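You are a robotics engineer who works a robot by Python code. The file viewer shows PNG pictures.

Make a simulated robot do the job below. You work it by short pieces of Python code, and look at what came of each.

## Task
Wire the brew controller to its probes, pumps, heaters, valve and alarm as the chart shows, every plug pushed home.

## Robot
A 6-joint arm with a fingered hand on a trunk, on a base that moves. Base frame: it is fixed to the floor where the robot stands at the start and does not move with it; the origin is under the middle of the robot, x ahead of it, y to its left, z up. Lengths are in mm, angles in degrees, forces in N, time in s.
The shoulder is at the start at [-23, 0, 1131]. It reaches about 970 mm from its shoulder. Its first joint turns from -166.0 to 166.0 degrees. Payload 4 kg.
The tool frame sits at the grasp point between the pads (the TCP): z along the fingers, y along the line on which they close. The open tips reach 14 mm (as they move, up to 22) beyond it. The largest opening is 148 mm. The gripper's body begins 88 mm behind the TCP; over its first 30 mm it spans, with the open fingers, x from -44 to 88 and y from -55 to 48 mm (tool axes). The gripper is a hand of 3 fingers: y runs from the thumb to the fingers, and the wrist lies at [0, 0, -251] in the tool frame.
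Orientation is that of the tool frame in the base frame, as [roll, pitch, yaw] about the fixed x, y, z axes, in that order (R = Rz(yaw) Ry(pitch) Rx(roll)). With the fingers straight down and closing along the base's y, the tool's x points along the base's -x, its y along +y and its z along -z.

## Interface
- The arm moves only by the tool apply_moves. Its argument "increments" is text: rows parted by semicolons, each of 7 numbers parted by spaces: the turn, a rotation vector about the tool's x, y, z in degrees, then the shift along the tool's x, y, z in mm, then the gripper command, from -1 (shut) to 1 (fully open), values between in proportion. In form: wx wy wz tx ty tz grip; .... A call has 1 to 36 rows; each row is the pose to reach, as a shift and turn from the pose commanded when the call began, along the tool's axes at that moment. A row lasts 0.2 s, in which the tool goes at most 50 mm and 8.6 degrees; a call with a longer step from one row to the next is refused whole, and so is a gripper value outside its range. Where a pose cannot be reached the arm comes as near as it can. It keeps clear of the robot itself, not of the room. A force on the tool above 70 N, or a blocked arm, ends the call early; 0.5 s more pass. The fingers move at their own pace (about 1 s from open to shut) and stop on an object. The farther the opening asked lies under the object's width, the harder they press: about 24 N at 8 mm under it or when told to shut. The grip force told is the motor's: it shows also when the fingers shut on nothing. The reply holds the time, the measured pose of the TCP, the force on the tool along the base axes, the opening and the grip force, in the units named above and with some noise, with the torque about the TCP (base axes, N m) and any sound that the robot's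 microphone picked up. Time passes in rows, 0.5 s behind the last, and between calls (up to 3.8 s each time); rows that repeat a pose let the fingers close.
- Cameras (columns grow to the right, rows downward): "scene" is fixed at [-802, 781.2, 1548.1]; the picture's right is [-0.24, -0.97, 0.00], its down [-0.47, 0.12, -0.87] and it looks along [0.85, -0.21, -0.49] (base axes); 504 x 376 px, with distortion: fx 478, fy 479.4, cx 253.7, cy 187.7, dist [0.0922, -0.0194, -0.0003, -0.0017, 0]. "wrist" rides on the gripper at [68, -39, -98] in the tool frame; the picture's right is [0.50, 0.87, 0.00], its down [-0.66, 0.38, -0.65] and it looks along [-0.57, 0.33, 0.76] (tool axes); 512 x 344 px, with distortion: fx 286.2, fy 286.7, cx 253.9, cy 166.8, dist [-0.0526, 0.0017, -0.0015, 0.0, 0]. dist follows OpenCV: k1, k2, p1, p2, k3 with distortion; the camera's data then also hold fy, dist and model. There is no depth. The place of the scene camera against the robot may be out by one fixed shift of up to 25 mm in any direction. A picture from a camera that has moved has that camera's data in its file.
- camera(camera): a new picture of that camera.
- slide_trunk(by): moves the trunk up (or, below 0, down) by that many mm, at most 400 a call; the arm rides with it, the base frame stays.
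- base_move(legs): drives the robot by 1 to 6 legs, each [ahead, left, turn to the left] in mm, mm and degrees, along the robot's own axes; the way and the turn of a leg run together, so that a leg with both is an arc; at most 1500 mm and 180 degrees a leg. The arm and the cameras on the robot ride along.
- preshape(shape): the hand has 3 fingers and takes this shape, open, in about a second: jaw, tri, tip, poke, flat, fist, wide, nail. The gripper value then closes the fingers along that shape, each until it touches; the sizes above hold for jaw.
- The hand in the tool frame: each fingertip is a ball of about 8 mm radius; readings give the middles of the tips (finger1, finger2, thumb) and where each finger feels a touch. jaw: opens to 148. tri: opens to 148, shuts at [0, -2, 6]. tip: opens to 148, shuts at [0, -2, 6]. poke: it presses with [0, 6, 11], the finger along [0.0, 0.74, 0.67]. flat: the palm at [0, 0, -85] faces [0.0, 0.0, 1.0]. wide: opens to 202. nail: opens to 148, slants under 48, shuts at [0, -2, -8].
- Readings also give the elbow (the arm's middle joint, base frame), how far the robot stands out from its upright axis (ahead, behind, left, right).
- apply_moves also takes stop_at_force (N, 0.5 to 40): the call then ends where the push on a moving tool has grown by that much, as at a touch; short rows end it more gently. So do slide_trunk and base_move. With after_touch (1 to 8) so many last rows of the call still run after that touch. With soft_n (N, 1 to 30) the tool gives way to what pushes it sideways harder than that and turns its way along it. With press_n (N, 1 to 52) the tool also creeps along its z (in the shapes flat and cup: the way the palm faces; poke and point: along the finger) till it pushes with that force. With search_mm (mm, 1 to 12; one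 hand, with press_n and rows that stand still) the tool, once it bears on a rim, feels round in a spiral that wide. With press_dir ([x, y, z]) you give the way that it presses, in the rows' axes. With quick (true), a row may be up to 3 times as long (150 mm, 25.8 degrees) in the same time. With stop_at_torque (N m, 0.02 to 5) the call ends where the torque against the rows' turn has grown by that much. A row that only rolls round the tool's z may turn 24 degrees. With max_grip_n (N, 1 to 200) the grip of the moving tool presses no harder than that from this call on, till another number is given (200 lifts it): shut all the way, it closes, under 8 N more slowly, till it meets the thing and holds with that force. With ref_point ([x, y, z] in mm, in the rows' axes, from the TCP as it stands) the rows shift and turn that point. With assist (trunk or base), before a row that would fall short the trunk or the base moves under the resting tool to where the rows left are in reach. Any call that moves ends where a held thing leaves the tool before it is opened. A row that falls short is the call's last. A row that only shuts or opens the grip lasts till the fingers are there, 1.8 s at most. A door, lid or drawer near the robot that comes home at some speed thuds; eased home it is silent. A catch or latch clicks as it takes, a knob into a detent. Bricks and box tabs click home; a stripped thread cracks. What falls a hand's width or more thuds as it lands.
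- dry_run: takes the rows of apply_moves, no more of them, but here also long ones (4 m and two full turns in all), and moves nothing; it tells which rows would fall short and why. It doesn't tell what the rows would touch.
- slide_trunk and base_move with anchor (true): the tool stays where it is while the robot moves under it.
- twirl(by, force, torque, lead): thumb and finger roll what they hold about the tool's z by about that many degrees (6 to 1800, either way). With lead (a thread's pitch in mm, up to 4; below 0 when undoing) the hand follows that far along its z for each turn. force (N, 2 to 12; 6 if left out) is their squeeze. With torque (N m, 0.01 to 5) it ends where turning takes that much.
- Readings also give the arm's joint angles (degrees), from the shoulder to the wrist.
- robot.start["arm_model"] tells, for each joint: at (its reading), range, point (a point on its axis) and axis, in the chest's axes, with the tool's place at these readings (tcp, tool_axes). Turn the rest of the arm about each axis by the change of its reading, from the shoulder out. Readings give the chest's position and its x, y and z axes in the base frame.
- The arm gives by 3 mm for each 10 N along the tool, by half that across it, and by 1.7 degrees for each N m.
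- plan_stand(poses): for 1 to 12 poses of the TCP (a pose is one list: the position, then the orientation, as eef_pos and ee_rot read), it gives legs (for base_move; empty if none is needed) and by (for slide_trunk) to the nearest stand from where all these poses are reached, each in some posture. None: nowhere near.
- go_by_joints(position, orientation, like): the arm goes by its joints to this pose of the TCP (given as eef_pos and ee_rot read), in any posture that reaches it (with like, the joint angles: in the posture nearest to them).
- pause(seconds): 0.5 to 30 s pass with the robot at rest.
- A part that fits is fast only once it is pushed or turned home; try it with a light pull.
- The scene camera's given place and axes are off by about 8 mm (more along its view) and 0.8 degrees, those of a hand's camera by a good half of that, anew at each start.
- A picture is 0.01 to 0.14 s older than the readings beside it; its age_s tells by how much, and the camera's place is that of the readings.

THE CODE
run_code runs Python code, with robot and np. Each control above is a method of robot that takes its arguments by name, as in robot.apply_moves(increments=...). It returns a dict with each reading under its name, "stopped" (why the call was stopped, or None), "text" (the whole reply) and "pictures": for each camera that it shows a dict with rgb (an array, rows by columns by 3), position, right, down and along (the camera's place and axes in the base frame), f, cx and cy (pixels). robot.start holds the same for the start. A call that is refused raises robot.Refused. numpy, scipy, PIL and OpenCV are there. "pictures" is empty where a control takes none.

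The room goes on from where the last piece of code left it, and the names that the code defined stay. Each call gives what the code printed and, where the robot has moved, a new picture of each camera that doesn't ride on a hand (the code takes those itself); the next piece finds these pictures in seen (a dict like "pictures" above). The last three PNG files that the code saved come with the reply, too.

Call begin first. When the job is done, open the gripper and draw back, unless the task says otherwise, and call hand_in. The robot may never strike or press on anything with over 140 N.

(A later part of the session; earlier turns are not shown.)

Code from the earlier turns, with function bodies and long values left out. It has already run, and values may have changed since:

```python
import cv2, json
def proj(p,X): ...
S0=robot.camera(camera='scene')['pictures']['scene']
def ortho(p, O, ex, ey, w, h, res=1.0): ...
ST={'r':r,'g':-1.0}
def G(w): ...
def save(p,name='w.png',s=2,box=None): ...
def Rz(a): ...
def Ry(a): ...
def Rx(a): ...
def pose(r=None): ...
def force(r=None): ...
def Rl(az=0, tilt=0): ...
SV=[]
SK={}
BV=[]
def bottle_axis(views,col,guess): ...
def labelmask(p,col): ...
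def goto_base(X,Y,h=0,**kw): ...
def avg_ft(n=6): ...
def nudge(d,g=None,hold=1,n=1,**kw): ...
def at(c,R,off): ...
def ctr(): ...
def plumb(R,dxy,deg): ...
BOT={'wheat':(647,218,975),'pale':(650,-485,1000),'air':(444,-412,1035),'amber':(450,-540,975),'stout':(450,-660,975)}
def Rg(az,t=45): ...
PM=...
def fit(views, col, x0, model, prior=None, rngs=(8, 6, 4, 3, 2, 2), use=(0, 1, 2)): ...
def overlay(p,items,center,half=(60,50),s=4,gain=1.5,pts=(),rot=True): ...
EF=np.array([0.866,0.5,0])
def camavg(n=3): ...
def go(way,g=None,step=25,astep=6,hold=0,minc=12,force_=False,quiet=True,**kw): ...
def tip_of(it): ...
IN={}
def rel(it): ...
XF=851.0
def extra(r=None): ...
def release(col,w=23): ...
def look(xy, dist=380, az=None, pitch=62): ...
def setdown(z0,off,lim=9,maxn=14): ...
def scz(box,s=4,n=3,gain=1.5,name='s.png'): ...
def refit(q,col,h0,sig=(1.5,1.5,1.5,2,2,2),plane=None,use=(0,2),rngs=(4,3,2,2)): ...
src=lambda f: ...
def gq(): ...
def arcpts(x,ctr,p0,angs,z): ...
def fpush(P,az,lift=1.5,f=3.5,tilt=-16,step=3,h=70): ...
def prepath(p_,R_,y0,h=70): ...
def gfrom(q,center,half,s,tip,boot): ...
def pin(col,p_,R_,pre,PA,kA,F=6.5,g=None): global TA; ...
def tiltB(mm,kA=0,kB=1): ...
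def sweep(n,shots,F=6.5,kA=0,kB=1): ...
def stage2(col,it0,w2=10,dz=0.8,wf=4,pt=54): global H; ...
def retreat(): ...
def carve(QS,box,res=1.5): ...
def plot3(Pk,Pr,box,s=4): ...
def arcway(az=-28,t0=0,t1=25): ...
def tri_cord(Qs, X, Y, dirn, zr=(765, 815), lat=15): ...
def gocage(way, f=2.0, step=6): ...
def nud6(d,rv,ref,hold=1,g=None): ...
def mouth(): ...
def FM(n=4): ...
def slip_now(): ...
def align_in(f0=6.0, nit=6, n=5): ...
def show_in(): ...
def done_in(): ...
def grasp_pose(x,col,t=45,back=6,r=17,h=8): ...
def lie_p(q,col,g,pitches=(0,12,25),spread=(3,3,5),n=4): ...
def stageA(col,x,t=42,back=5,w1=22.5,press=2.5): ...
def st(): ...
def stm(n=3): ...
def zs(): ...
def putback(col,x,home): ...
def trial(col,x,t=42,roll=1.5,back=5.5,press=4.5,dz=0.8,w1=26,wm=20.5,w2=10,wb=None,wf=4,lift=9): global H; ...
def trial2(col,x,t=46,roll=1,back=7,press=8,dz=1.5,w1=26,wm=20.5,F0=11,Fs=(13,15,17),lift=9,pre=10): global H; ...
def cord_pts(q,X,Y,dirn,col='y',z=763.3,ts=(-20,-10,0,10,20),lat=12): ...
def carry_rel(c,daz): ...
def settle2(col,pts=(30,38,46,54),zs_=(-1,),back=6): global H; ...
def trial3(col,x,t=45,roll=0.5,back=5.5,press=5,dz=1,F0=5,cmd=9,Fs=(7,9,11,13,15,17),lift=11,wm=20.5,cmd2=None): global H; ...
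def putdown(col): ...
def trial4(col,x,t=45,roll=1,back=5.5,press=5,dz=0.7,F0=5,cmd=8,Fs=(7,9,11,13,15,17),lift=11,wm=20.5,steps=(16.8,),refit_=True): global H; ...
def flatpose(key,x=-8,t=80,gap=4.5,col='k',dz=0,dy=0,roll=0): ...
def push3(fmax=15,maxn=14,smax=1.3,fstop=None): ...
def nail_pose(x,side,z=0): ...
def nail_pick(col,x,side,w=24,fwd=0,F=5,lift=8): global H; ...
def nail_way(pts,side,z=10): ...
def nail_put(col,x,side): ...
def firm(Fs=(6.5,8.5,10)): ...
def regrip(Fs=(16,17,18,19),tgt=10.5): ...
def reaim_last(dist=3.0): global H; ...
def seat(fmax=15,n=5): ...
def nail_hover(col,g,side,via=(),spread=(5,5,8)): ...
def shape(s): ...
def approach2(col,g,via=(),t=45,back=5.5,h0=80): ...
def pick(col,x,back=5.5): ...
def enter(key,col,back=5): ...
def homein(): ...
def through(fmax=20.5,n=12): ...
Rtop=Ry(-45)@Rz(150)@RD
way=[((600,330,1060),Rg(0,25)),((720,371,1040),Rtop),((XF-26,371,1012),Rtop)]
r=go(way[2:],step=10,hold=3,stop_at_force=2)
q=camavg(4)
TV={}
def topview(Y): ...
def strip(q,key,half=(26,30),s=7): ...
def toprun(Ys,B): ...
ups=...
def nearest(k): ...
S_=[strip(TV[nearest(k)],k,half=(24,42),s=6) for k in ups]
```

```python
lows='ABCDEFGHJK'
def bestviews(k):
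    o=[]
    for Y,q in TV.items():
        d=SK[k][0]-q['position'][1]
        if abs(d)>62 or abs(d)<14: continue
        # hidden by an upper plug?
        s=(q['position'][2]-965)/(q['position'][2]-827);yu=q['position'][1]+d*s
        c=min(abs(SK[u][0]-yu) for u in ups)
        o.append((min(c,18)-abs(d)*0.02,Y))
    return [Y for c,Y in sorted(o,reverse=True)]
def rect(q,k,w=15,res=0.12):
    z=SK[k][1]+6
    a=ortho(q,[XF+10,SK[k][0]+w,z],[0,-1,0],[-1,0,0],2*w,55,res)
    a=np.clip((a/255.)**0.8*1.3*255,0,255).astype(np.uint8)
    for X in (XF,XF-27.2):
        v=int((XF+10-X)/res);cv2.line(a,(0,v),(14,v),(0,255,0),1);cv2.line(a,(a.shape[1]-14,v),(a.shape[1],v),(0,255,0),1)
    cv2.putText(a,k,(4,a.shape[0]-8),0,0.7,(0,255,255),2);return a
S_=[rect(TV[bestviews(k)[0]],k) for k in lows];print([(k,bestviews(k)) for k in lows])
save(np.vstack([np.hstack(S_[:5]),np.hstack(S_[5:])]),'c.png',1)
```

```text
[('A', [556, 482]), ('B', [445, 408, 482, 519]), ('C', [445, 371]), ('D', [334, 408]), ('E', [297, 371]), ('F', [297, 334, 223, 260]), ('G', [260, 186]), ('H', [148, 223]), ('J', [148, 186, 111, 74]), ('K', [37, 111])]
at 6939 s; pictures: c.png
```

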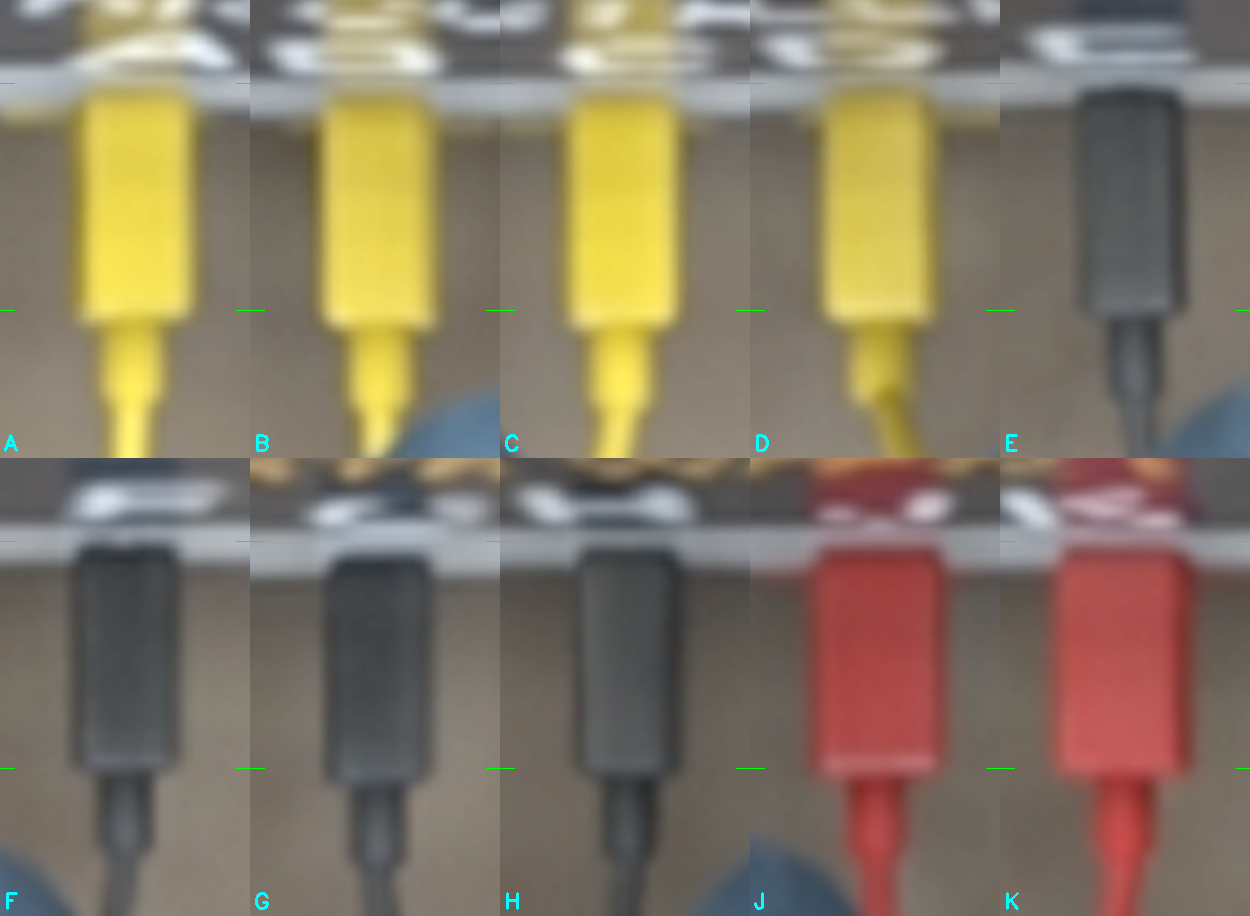

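```python
from scipy.ndimage import gaussian_filter1d as gf
def prof(q,Yc,z,w,X0,L,res=0.1):
    a=ortho(dict(q,rgb=q['rgb']),[X0,Yc+w,z],[0,-1,0],[-1,0,0],2*w,L,res).astype(float)
    return a.mean(1),X0-np.arange(a.shape[0])*res
def edge(p,X,lo,hi,sign):
    g=sign*gf(p,3,order=1);m=(X>=lo)&(X<=hi);i=np.where(m)[0][np.argmax(g[m])];return X[i]
def gap_low(q,k):
    z=SK[k][1]+6
    P,X=prof(q,SK[k][0],z,3.5,XF+10,55)
    Pl,_=prof(q,SK[k][0]+17,z,3,XF+10,55);Pr,_=prof(q,SK[k][0]-17,z,3,XF+10,55)
    ref=np.mean([edge(p[:,2],X,XF-2,XF+5,1) for p in (Pl,Pr)])
    front=edge(P[:,2],X,XF-6,XF+0.8,-1)
    return ref-front
for k in lows: print(k,[round(gap_low(TV[Y],k),2) for Y in bestviews(k)])
def gap_up(q,k):
    z=SK[k][1]+6
    P,X=prof(q,SK[k][0],z,3.5,XF+10,55)
    Pl,_=prof(q,SK[k][0]+11.5,z,1.5,XF+10,55);Pr,_=prof(q,SK[k][0]-11.5,z,1.5,XF+10,55)
    ref=np.mean([edge(p[:,2],X,XF-9,XF-2,-1) for p in (Pl,Pr)])
    front=edge(P[:,2],X,XF-6,XF+2.5,-1)
    return ref-front
for k in ups: print(k,round(gap_up(TV[nearest(k)],k),2))
```

```text
A [np.float64(2.15), np.float64(2.65)]
B [np.float64(1.7), np.float64(1.55), np.float64(1.25), np.float64(1.7)]
C [np.float64(1.65), np.float64(-0.2)]
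D [np.float64(1.65), np.float64(1.7)]
E [np.float64(2.5), np.float64(0.25)]
F [np.float64(2.35), np.float64(2.5), np.float64(4.1), np.float64(4.3)]
G [np.float64(2.75), np.float64(1.95)]
H [np.float64(2.45), np.float64(2.4)]
J [np.float64(2.4), np.float64(2.25), np.float64(0.55), np.float64(3.35)]
K [np.float64(2.2), np.float64(2.45)]
STRIKE PROBE -5.05
MASH PROBE -5.0
WATER PUMP -4.6
BOIL PROBE -5.5
CELLAR PROBE -6.15
STRIKE HEATER -5.05
ALARM -3.0
WORT PUMP -4.9
BOIL HEATER -4.8
FILL VALVE -4.65
at 6939 s; pictures: none, as the robot has not moved
```

```python
rows_=[]
for Y in (482,445,371,334,297,223,186,148,111):
    q=TV[Y];a=ortho(q,[XF+6,Y+115,833],[0,-1,0],[-1,0,0],230,42,0.2)
    a=np.clip((a/255.)**0.8*1.3*255,0,255).astype(np.uint8)
    for k in lows:
        u=int((Y+115-SK[k][0])/0.2)
        if 0<u<a.shape[1]: cv2.putText(a,k,(u+40,a.shape[0]-60),0,0.7,(0,255,255),2)
    rows_.append(a)
save(np.vstack(rows_[:5]),'c.png',1);save(np.vstack(rows_[5:]),'d.png',1)
```

```text
at 6939 s; pictures: c.png, d.png
```

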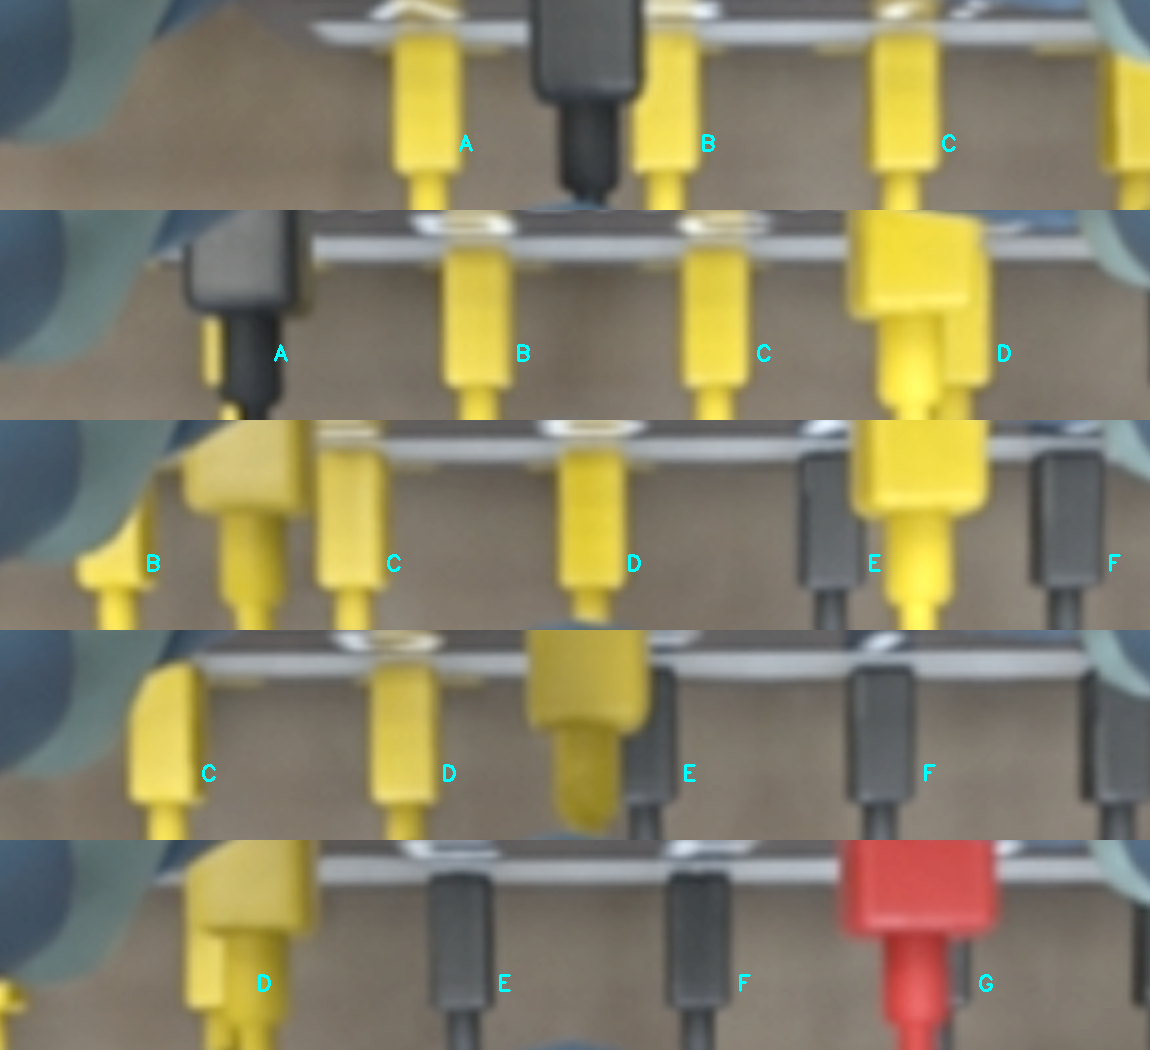

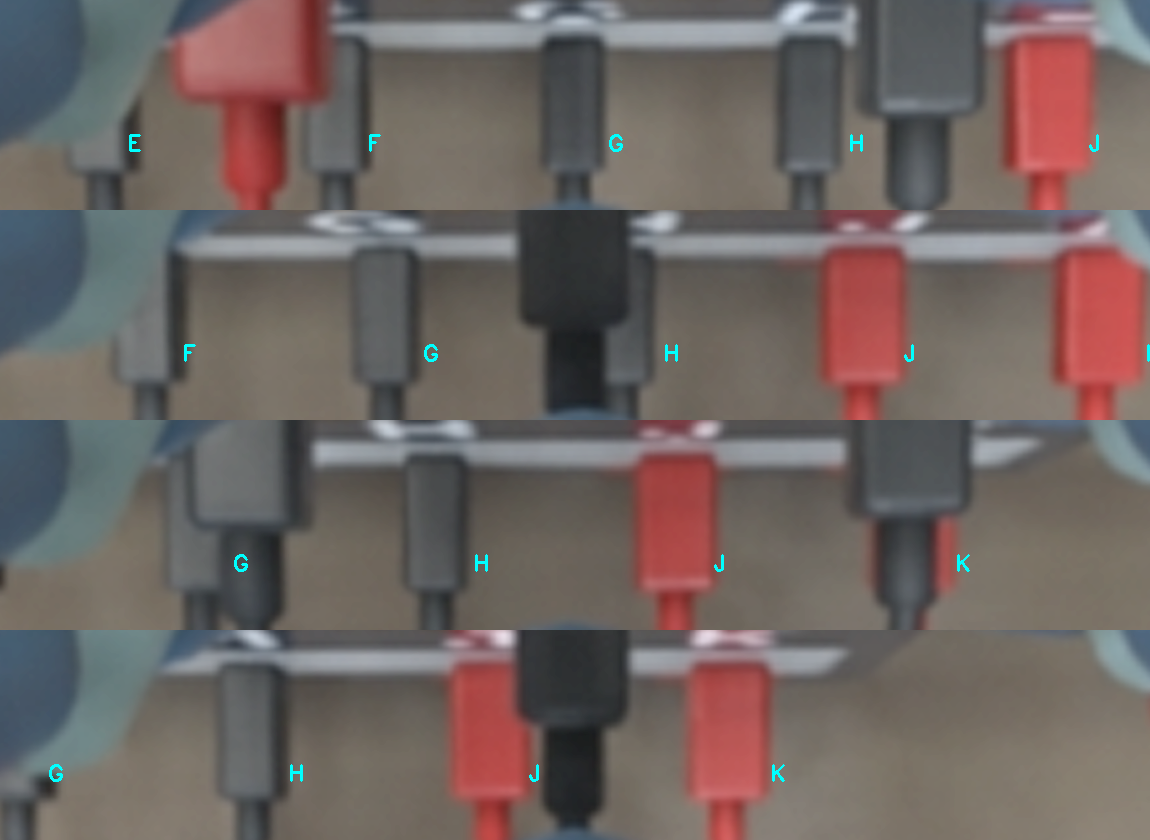

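```python
go([((620,500,1060),Rg(0,35))],step=25,astep=6)
goto_base(70,366)
def sock_fit(q,col,key,g0=(1.5,0)):
    m=PM[col];best=None
    def md(x,i): return m,np.array([XF-m['L']/2-x[0],x[1],x[2]]),Rz(x[4])@Ry(x[5])@Rx(x[3])
    rs=np.random.RandomState(0)
    for k in range(12):
        x0=np.r_[g0[0],SK[key]+[0,0.8],g0[1],0,0]+(rs.randn(6)*[1,1,1,6,0.5,0.5] if k else 0)+0.01
        try: x,info=fit([q],col,x0,md,prior=lambda x:[0.3*(x[0]-g0[0]),0.1*(x[1]-SK[key][0]),0.1*(x[2]-SK[key][1]),0.02*x[3],0.3*x[4],0.3*x[5]],rngs=(8,6,4,3,2,2),use=(0,2))
        except Exception as e: continue
        s=info['inl']*min(1,info['n']/35)-0.1*info['mad']
        if best is None or s>best[0]: best=(s,x,info)
    s,x,info=best;print('sock',x.round(1),info['inl'],info['mad'],info['n']);return x,md(x,0)
def pinch_pose(it,t=55,along=-7.5,z=1.0,r=17):
    R=it[2]@Rg(0,t);P=it[1]+it[2]@np.array([along,0,z])
    return P-R@(-0.5*r*EF+np.array([0,0,6])),R
it=(PM['k'],np.r_[XF-13.6-2.4,SK['ALARM']+[0,0.8]],np.eye(3))
pg,R=pinch_pose(it)
go([((620,230,1050),Rg(0,40)),(pg+[-70,0,60],R)],g=G(46),step=25,astep=6)
r=go([(pg+[-16,0,24],R)],step=10,hold=3,stop_at_force=2);print(r['stopped'])
q=camavg(4);xs,it=sock_fit(q,'k','ALARM',(2.4,0));rel(it)
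save(np.hstack([overlay(q,[it],it[1],(110,100),3,gain=1.8)]),'c.png',1.3)
```

```text
base [ 73.39 365.87  -0.45]
None
sock [  2.1 186.3 965.6  -0.9  -1.6  -0.6] 0.81 0.14 53
  tips [array([ 0.6, -1.1, 58.1]), array([-25.9, -28.5,  19.4]), array([-27.3,  24.2,  19.8])] touch [None, None, None] F [ 0.   -0.01 -0.23] w 44.3 0.1
at 6950 s; pictures: scene, c.png
```

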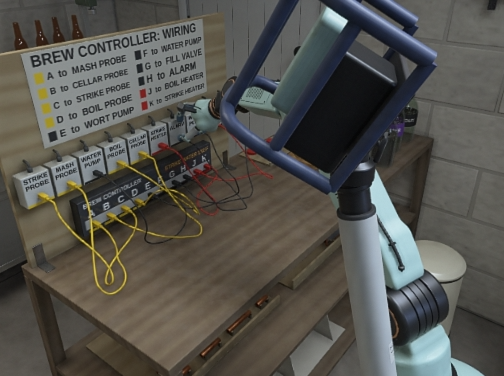

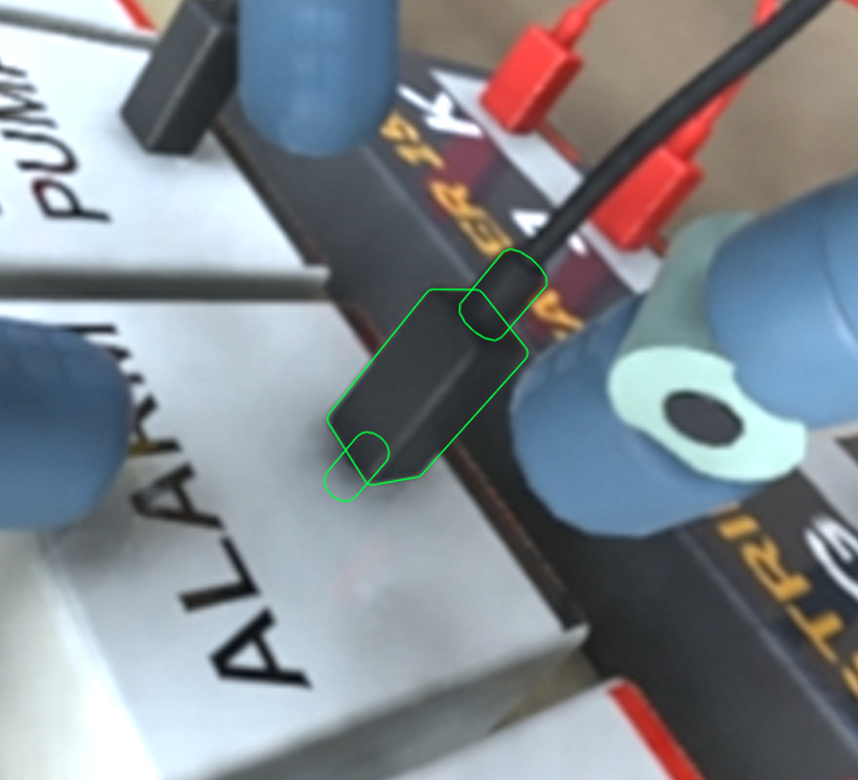

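```python
it=(PM['k'],it[1],np.eye(3))
F0_,T0_=avg_ft(8);IN.update(key='ALARM',col='k',goff=0,T0=T0_*0.8,hole=np.array([xs[1]+0.3,xs[2]+0.5]))
pg,R=pinch_pose(it,along=-8.5,z=0.3)
r=go([(pg+[-8,0,14],R)],g=G(26),step=6,hold=4,stop_at_force=2);print(r['stopped'])
q=camavg(3);xs,it2=sock_fit(q,'k','ALARM',(2.3,0));it=(PM['k'],it2[1],np.eye(3));pg,R=pinch_pose(it,along=-8.5,z=0.3)
a=overlay(q,[it2],it[1],(70,70),4,gain=1.8)
r=go([(pg+[-4,0,4],R),(pg,R)],step=3,hold=2,stop_at_force=2);print(r['stopped']);rel(it)
nudge([0,0,0],g=G(20.5),hold=3);rel(it)
q=camavg(3);save(np.hstack([a,overlay(q,[it],it[1],(70,70),4,gain=1.8)]),'c.png',1)
```

```text
None
sock [  0.7 185.3 963.7  -6.    0.2  -2.3] 1.0 0.19 49
None
  tips [array([ 5.4,  1.2, 24.7]), array([-10.2, -15.6,   0.4]), array([-9. , 19.7, -0. ])] touch [array([13.2,  1.6, 25.1]), None, None] F [-1.64 -0.42  0.34] w 26.2 0.0
  tips [array([ 6.2,  1.2, 22.6]), array([ -9.5, -15.4,   0.9]), array([-9.8, 18.5,  0.2])] touch [array([13.4,  2.4, 23.1]), None, None] F [-1.02 -0.11 -0.16] w 19.5 0.0
at 6960 s; pictures: scene, c.png
```

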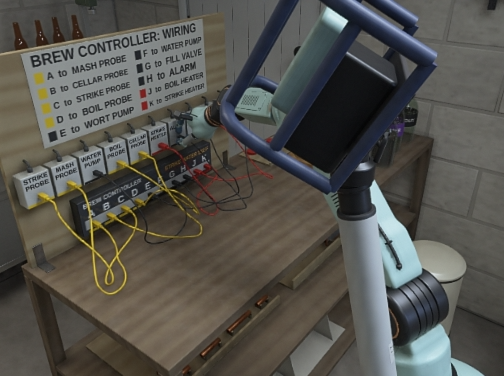

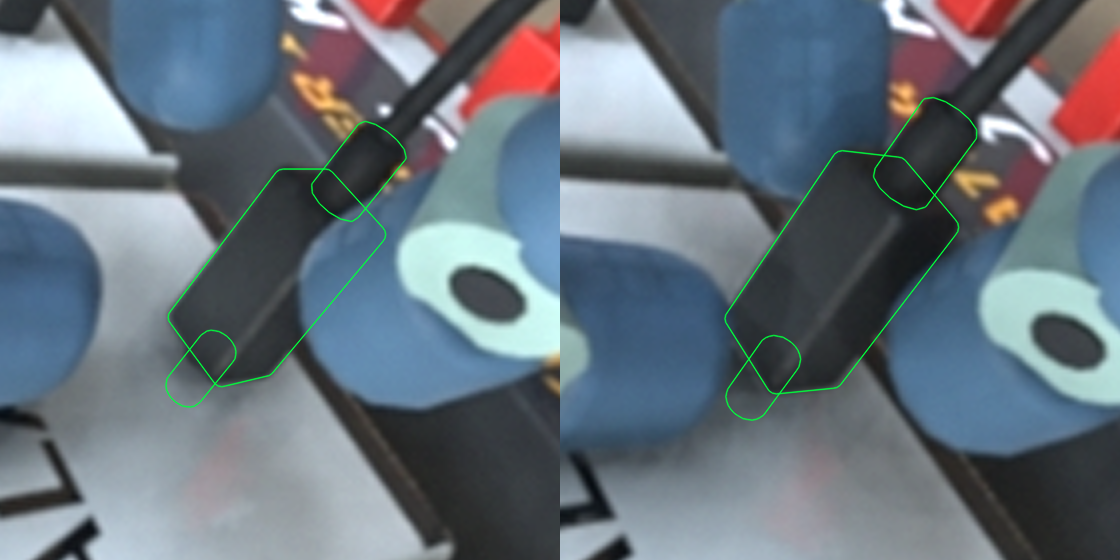

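```python
nudge([-0.5,-1.3,0],hold=1)
def null(n=2):
    F_,M_=FM(n);d=np.clip(F_*0.3,-.7,.7)*(np.abs(F_)>0.7)
    if np.any(d): nudge(d,hold=1)
    return F_,M_
for g_,F_ in ((G(16.8),5),(G(8),5),(G(3),9),(-1,10),(-1,12),(-1,14),(-1,16),(-1,17.5)):
    nudge([0,0,0],g=g_,hold=5,max_grip_n=F_);v=st();f_,m_=null();print(F_,np.round(v,1),f_.round(1),m_.round())
    if v[3]>12: break
rel(it)
p,Rm=pose();H=(Rm.T@(it[1]-p),Rm.T@it[2])
q=camavg(3);H,info,it3=refit(q,'k',H,sig=(1.5,1.5,1.5,2,1,1));print(info['x'].round(1),info['inl'],tip_of(it3));rel(it3)
save(np.hstack([overlay(q,[it3],it3[1],(70,70),4,gain=1.8),overlay(q,[],it3[1],(70,70),4,gain=1.8)]),'c.png',1)
```

```text
5 [27.1 21.5 16.2  0.6  2. ] [-0.4  0.4 -0.1] [ -9.   0. -22.]
5 [26.1 15.9 13.9  4.3  2. ] [-0.9  0.4  0.1] [ 21.  34. -19.]
9 [23.1 14.2 12.3  6.4  3. ] [-0.  -0.2  0. ] [ 7.  3. 18.]
10 [23.5 14.3 12.2  7.1  3. ] [0.2 0.  0.9] [-22.  28. -23.]
12 [23.1 14.  11.9  8.3  3. ] [ 0.  -0.3  1.1] [-15.   4. -25.]
14 [22.1 12.5 12.9 10.   3. ] [1.1 0.4 0.4] [-28.  -6. -31.]
16 [22.1 12.5 12.7 10.8  3. ] [0.3 0.2 0.3] [-14. -24.   8.]
17.5 [22.1 12.5 12.4 12.1  3. ] [ 0.4 -0.1  1. ] [ -1. -31.  -3.]
  tips [array([-4.8, -1.4, 14.6]), array([ -9.3, -11.1,   3.1]), array([-8.8, 11. ,  2.9])] touch [array([ 1.6, -4.2,  8.4]), array([-9.4, -7.9,  3.6]), array([-8.3,  7.2,  3.1])] F [-0.72  0.05  1.2 ] w 10.8 11.8
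[ 0.2 -0.7  0.9 -0.2  0.5  0.8] 1.0 [860.57 185.15 963.45]
  tips [array([-5.7, -1. , 14.6]), array([-10.2, -10.6,   3. ]), array([-9.4, 11.5,  2.9])] touch [array([ 0.7, -3.8,  8.4]), array([-10.3,  -7.4,   3.5]), array([-9. ,  7.7,  3.1])] F [-0.72  0.05  1.2 ] w 10.8 11.8
at 6982 s; pictures: scene, c.png
```

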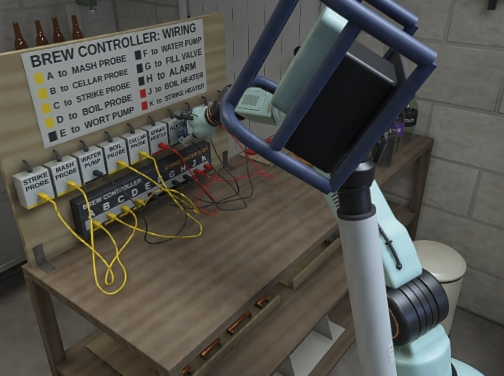

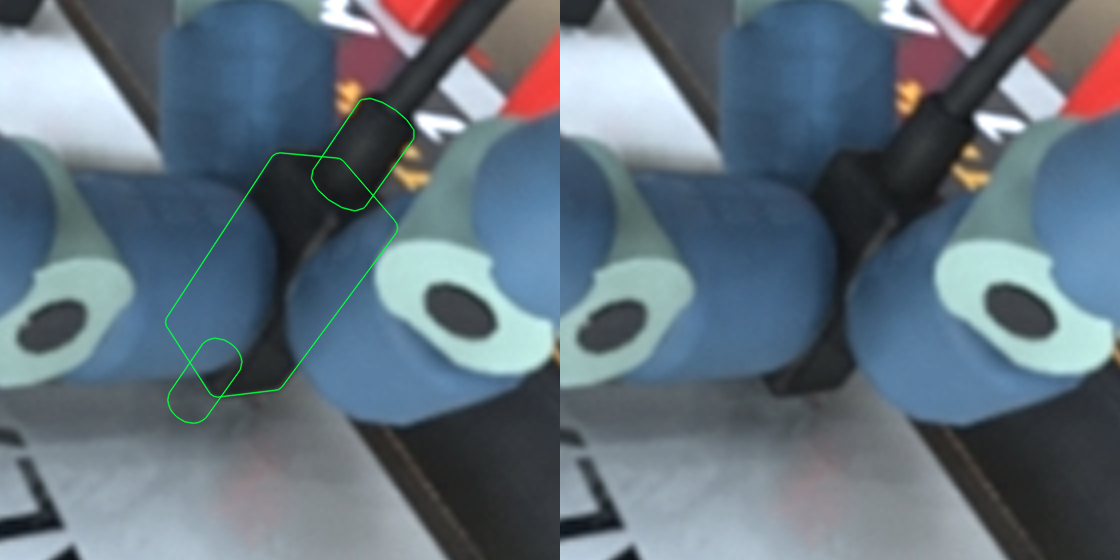

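```python
IN['hole']=np.array([186.2,965.4]);Fh=[]
def push_blind(fmax=20,n=22):
    passed=False;peak=0
    F_,M_=FM(2)
    for i in range(n):
        rv=np.r_[0,np.clip(M_[1:]/25,-1,1)*(np.abs(M_[1:])>22)]*(F_[0]<-5)*(not passed)
        nud6(np.r_[1.2 if F_[0]>-7 else 0.6,np.clip(F_[1:]*0.28,-.5,.5)*(np.abs(F_[1:])>0.7)],rv,mouth());F_,M_=FM(3);v=st()
        print(' F%s M%s x %.1f sep %.1f D %.1f grip %.1f'%(F_.round(1),M_.round(),pose()[0][0],v[0],v[1],v[3]),extra() or '')
        if -F_[0]<peak-2.3: passed=True
        peak=max(peak,-F_[0])
        if v[0]<19.5 or -F_[0]>fmax or (passed and -F_[0]>15.5): break
    return passed
q0=camavg(3)
print(push_blind())
q=camavg(3);c=np.r_[XF,IN['hole']]
save(np.hstack([overlay(q0,[],c,(60,60),5,gain=2),overlay(q,[],c,(60,60),5,gain=2)]),'c.png',1)
```

```text
F[-1.7  0.5  1.3] M[ -8. -12. -19.] x 828.2 sep 22.1 D 11.8 grip 17.3 
 F[-3.   0.3  0.7] M[  4. -47. -10.] x 828.8 sep 22.1 D 11.6 grip 17.4 
 F[-6.1  0.7  0.8] M[-19. -36. -20.] x 829.3 sep 21.7 D 11.8 grip 17.9 
 F[-7.5  0.4  0.6] M[  6. -27. -24.] x 829.1 sep 21.7 D 11.8 grip 17.3 
 F[-7.6  0.3  0.8] M[-15. -30. -11.] x 830.0 sep 21.7 D 11.8 grip 16.9 
 F[-7.8  0.4  0.4] M[ 8. -3. -3.] x 830.2 sep 21.7 D 11.8 grip 17.5 
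 F[-8.7 -0.1  0.3] M[  5. -34.   4.] x 830.7 sep 21.7 D 11.8 grip 17.4 
 F[-10.5   0.4   0.2] M[ 16. -31.  13.] x 831.0 sep 21.7 D 11.8 grip 17.4 
 F[-10.7   0.1  -0.8] M[ -5. -16.  42.] x 831.0 sep 21.7 D 11.8 grip 17.5 
 F[-11.7   1.   -0.4] M[ 34. -31. -18.] x 831.2 sep 21.7 D 11.8 grip 17.6 
 F[-13.3   1.   -0.6] M[ 13. -16.   6.] x 831.4 sep 21.7 D 11.8 grip 17.2 
 F[-15.2  -0.1  -0.5] M[ -2. -39.  27.] x 831.5 sep 21.7 D 11.8 grip 18.0 
 F[-13.9   0.3  -1. ] M[  9. -34.  26.] x 831.5 sep 21.2 D 11.5 grip 17.2 
 F[-16.6  -0.    1. ] M[ -5.  -1. -23.] x 831.3 sep 21.2 D 11.2 grip 17.4 
 F[-14.8  -0.4   1.1] M[ 17.  16. -14.] x 831.3 sep 21.2 D 11.2 grip 17.8 
 F[-16.7   0.6  -0.4] M[ -9. -55. -10.] x 831.4 sep 22.4 D 11.6 grip 17.4 
 F[-16.6   1.    1.3] M[ 17. -50. -23.] x 832.3 sep 22.6 D 9.8 grip 17.8 
 F[-16.5   1.3   0.7] M[  2. -39.  12.] x 832.4 sep 21.7 D 10.3 grip 17.6 
 F[-17.    1.5   1.9] M[ 10. -26. -10.] x 832.3 sep 21.7 D 10.3 grip 17.1 
 F[-16.4   1.1   1.8] M[ 29. -51.  14.] x 833.5 sep 22.0 D 9.3 grip 17.7 
 F[-17.3   0.4   0.6] M[ 10. -56.  11.] x 834.8 sep 22.9 D 8.7 grip 17.8 
 F[-18.3   0.4   1.9] M[ 21. -56.  -2.] x 834.9 sep 22.9 D 8.7 grip 17.6 
False
at 7034 s; pictures: scene, c.png
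```

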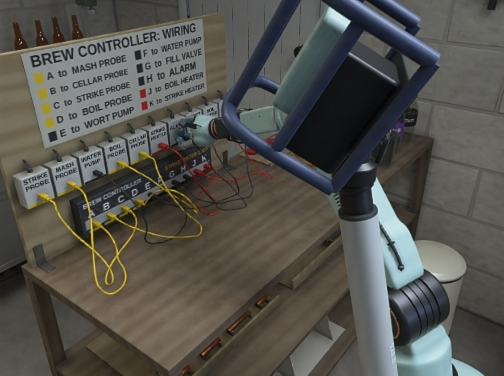

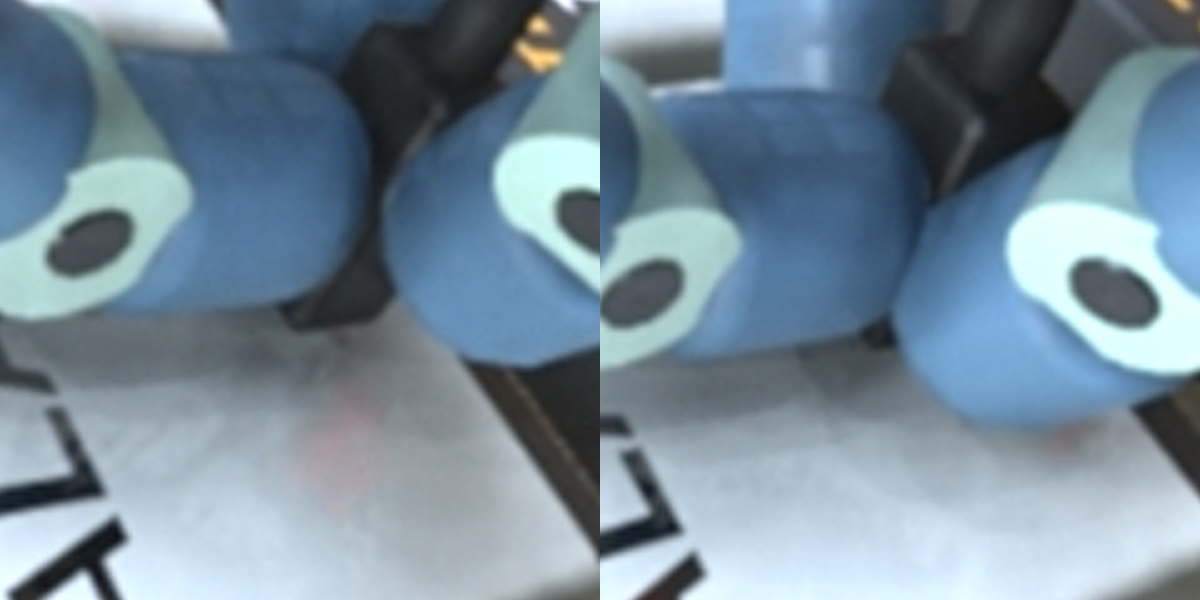

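```python
release('k');nudge([0,0,0],hold=0,max_grip_n=200)
p,R=pose();r=go([(p+[-30,0,30],R),(p+[-110,10,70],R)],step=12,stop_at_force=2);print(r['stopped'],force())
go([((640,230,1060),Rg(0,35))],g=G(44),step=25)
goto_base(70,200)
go([((720,186,1045),Rtop)],step=25,astep=6)
old=strip(TV[186],'ALARM',half=(24,42),s=6)
for Y in (186,111,260): topview(Y)
go([((720,240,1050),Rtop)],step=20)
save(np.hstack([old]+[strip(TV[Y],k,half=(24,42),s=6) for Y,k in ((186,'ALARM'),(111,'WORT PUMP'),(260,'STRIKE HEATER'),(-37,'FILL VALVE'))]),'c.png',1)
for k in ('ALARM','WORT PUMP','STRIKE HEATER'): print(k,round(gap_up(TV[nearest(k)],k),2))
```

```text
opened [ 0.05 -0.13  0.55] None
None [-0.23 -0.96  0.1 ]
base [ 66.03 201.25  -0.15]
ALARM -4.85
WORT PUMP -4.7
STRIKE HEATER -4.75
at 7071 s; pictures: scene, c.png
```

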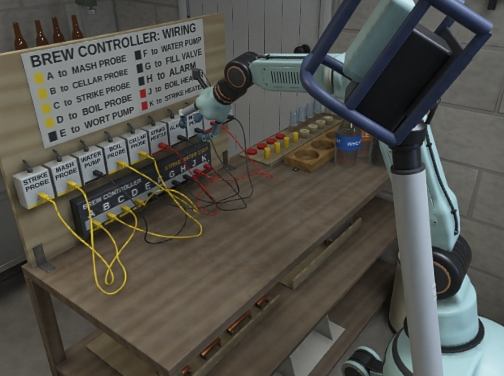

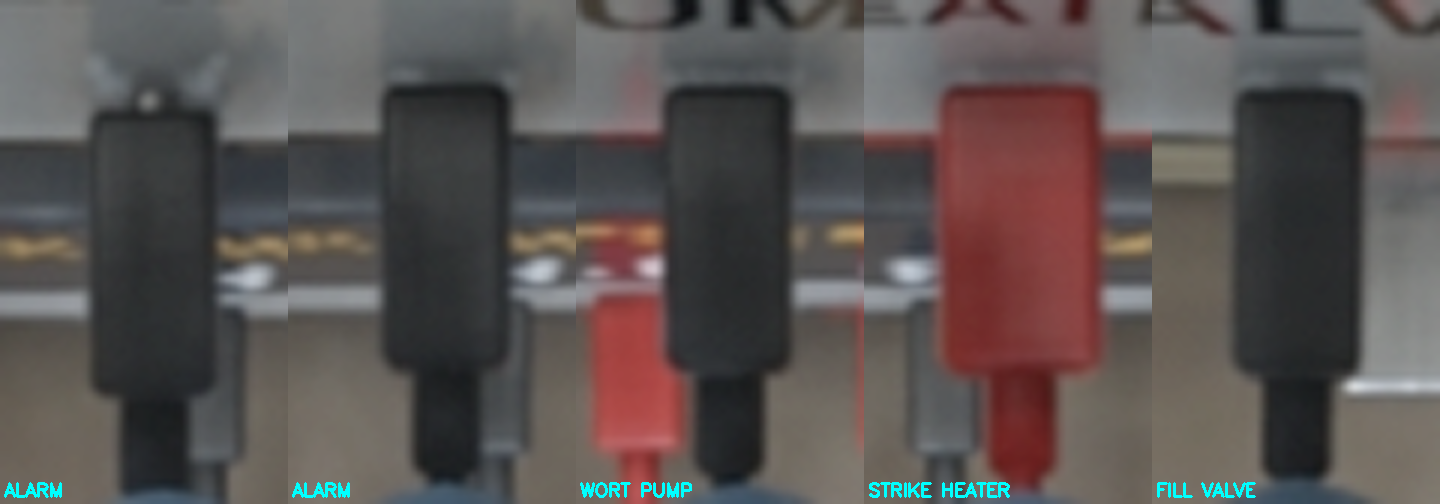

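```python
go([((600,230,1060),Rg(0,30))],step=25,astep=6);go([((500,200,1050),Rl(0,-3))],g=1,step=30,astep=8)
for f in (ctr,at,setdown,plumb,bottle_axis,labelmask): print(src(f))
print(BOT);print(type(S0),type(SV),len(SV),type(BV),len(BV))
s0=S0 if 'rgb' in S0 else S0['scene']
save(np.clip(s0['rgb']*1.4,0,255).astype(np.uint8),'d.png',2.6)
scz((0,0,504,376),s=2.6)
```

```text
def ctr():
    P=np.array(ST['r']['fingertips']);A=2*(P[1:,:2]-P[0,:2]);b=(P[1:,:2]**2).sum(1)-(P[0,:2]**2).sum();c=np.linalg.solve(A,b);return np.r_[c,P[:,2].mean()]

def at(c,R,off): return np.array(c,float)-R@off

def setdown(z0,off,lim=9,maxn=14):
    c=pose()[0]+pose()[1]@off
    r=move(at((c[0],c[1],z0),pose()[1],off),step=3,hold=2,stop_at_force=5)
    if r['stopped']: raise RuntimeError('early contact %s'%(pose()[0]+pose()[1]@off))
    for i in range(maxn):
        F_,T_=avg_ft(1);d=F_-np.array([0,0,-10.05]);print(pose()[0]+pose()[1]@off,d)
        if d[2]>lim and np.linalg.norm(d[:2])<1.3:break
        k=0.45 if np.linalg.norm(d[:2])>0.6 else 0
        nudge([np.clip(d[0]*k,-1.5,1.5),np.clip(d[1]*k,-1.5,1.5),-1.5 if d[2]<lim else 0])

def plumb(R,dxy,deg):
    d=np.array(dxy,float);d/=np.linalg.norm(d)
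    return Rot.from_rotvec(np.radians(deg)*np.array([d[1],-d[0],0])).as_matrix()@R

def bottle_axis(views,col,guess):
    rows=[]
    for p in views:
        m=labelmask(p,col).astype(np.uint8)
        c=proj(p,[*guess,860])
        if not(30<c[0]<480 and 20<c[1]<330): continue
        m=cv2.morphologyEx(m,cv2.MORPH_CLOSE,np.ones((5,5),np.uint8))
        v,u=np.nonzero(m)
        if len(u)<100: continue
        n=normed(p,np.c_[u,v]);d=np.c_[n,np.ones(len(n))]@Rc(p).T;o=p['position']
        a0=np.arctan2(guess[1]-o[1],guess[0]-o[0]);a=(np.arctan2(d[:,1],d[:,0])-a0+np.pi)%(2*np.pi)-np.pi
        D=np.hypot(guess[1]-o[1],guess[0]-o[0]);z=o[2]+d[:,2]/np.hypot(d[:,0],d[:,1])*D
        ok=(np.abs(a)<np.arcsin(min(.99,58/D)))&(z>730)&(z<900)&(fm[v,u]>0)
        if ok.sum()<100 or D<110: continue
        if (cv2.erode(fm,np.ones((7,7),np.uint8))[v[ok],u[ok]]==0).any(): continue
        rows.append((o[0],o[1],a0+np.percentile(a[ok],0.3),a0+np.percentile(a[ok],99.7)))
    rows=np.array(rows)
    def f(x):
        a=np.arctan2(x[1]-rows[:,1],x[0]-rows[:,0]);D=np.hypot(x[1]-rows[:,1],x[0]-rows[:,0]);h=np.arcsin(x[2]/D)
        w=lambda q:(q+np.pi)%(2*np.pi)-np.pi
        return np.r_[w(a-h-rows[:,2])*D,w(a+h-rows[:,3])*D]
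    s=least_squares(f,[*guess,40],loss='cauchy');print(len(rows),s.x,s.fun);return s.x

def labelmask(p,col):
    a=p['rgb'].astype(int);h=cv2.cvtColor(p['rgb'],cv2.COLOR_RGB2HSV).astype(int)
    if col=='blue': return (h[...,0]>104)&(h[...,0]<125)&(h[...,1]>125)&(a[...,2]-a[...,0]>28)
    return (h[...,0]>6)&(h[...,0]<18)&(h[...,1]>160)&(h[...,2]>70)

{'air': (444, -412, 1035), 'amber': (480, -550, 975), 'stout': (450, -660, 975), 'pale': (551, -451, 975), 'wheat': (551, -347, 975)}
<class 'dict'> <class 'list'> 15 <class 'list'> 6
at 7077 s; pictures: scene, d.png, s.png
```

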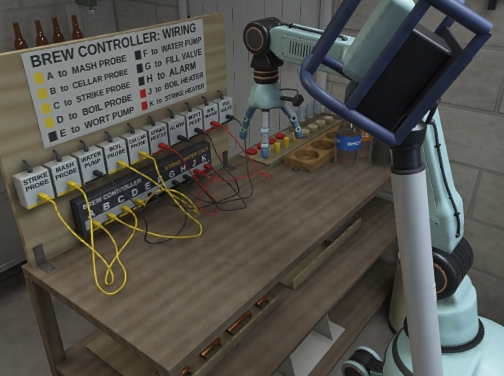

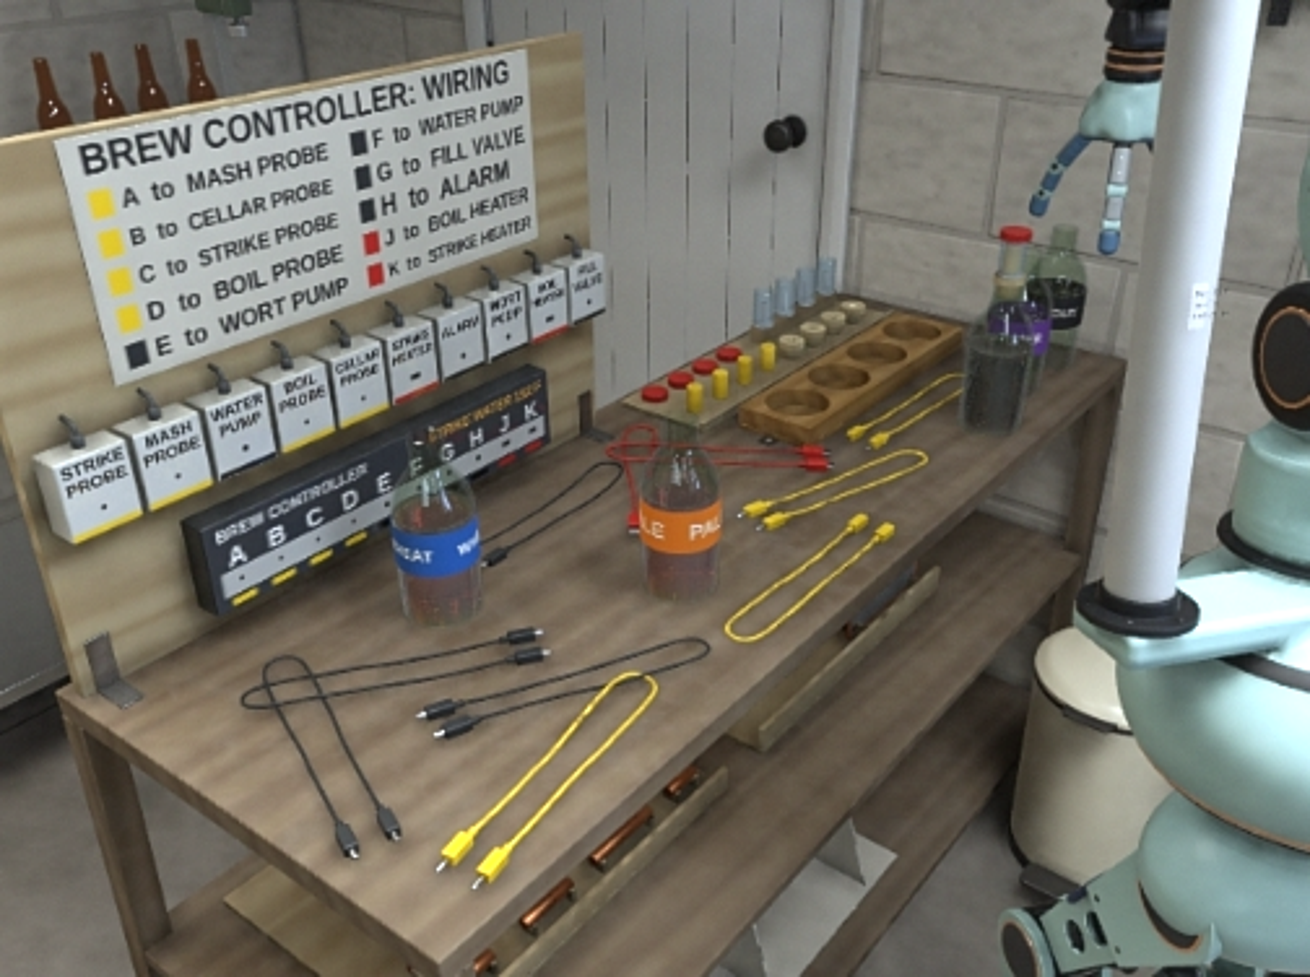

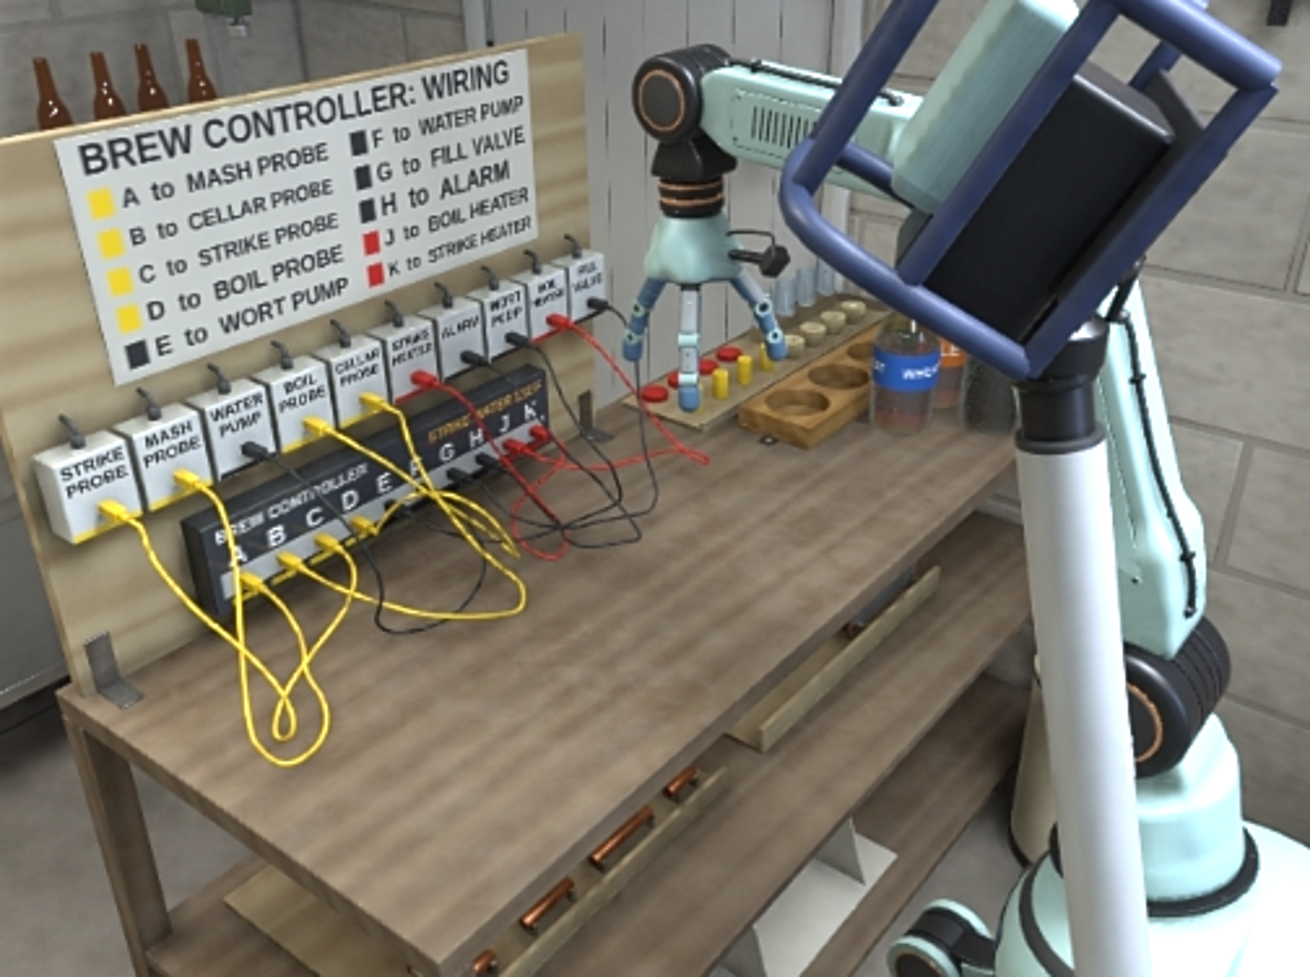

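```python
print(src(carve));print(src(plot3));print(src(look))
qs=[]
for p_,R_ in [((520,420,960),Rl(0,10)),((560,300,880),Rl(25,25)),((540,480,870),Rl(-25,30))]:
    go([(p_,R_)],g=1,step=30,astep=8,hold=3,stop_at_force=3);qs.append(camavg(3))
go([((500,400,1000),Rl(0,0))],step=30)
save(np.hstack([np.clip(q['rgb']*1.5,0,255).astype(np.uint8) for q in qs[1:]]),'c.png',1.5)
save(np.clip(qs[0]['rgb']*1.5,0,255).astype(np.uint8),'d.png',2.2)
```

```text
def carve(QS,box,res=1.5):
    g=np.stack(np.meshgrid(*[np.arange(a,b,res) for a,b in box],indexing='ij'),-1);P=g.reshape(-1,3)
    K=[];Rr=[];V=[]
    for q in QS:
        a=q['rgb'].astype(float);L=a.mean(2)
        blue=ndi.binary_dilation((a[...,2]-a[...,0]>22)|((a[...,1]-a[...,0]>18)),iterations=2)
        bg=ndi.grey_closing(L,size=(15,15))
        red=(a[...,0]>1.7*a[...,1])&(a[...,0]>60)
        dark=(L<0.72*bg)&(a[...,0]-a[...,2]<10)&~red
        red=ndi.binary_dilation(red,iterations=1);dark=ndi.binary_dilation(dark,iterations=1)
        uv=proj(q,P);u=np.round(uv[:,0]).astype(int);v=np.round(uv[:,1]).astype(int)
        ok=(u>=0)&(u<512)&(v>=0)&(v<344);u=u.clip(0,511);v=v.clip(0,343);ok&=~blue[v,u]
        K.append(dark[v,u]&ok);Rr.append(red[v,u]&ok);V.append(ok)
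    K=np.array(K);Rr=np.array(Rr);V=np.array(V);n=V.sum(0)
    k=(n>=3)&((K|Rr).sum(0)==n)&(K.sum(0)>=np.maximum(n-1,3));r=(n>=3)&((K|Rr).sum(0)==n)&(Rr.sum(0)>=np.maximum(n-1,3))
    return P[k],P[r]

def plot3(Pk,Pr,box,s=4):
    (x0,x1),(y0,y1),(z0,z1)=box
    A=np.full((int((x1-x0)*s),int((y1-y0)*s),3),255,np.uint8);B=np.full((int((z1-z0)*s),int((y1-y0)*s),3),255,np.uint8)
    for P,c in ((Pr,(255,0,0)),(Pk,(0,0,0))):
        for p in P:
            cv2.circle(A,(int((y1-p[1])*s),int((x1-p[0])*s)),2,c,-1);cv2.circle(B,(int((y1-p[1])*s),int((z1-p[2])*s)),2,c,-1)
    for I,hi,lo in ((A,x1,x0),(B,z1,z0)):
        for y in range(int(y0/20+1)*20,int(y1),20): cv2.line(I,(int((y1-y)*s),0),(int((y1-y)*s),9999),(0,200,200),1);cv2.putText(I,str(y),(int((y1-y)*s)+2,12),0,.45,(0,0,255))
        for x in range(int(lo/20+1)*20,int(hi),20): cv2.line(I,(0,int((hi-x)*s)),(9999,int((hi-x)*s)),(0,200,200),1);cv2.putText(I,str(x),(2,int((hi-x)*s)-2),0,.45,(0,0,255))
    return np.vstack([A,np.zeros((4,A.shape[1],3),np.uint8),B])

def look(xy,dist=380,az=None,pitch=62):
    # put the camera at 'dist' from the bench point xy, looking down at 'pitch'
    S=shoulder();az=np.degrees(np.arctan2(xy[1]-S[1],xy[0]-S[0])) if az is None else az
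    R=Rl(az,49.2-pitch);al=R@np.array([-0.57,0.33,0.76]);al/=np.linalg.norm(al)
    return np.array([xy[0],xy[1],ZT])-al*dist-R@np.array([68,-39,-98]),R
at 7104 s; pictures: scene, c.png, d.png
```

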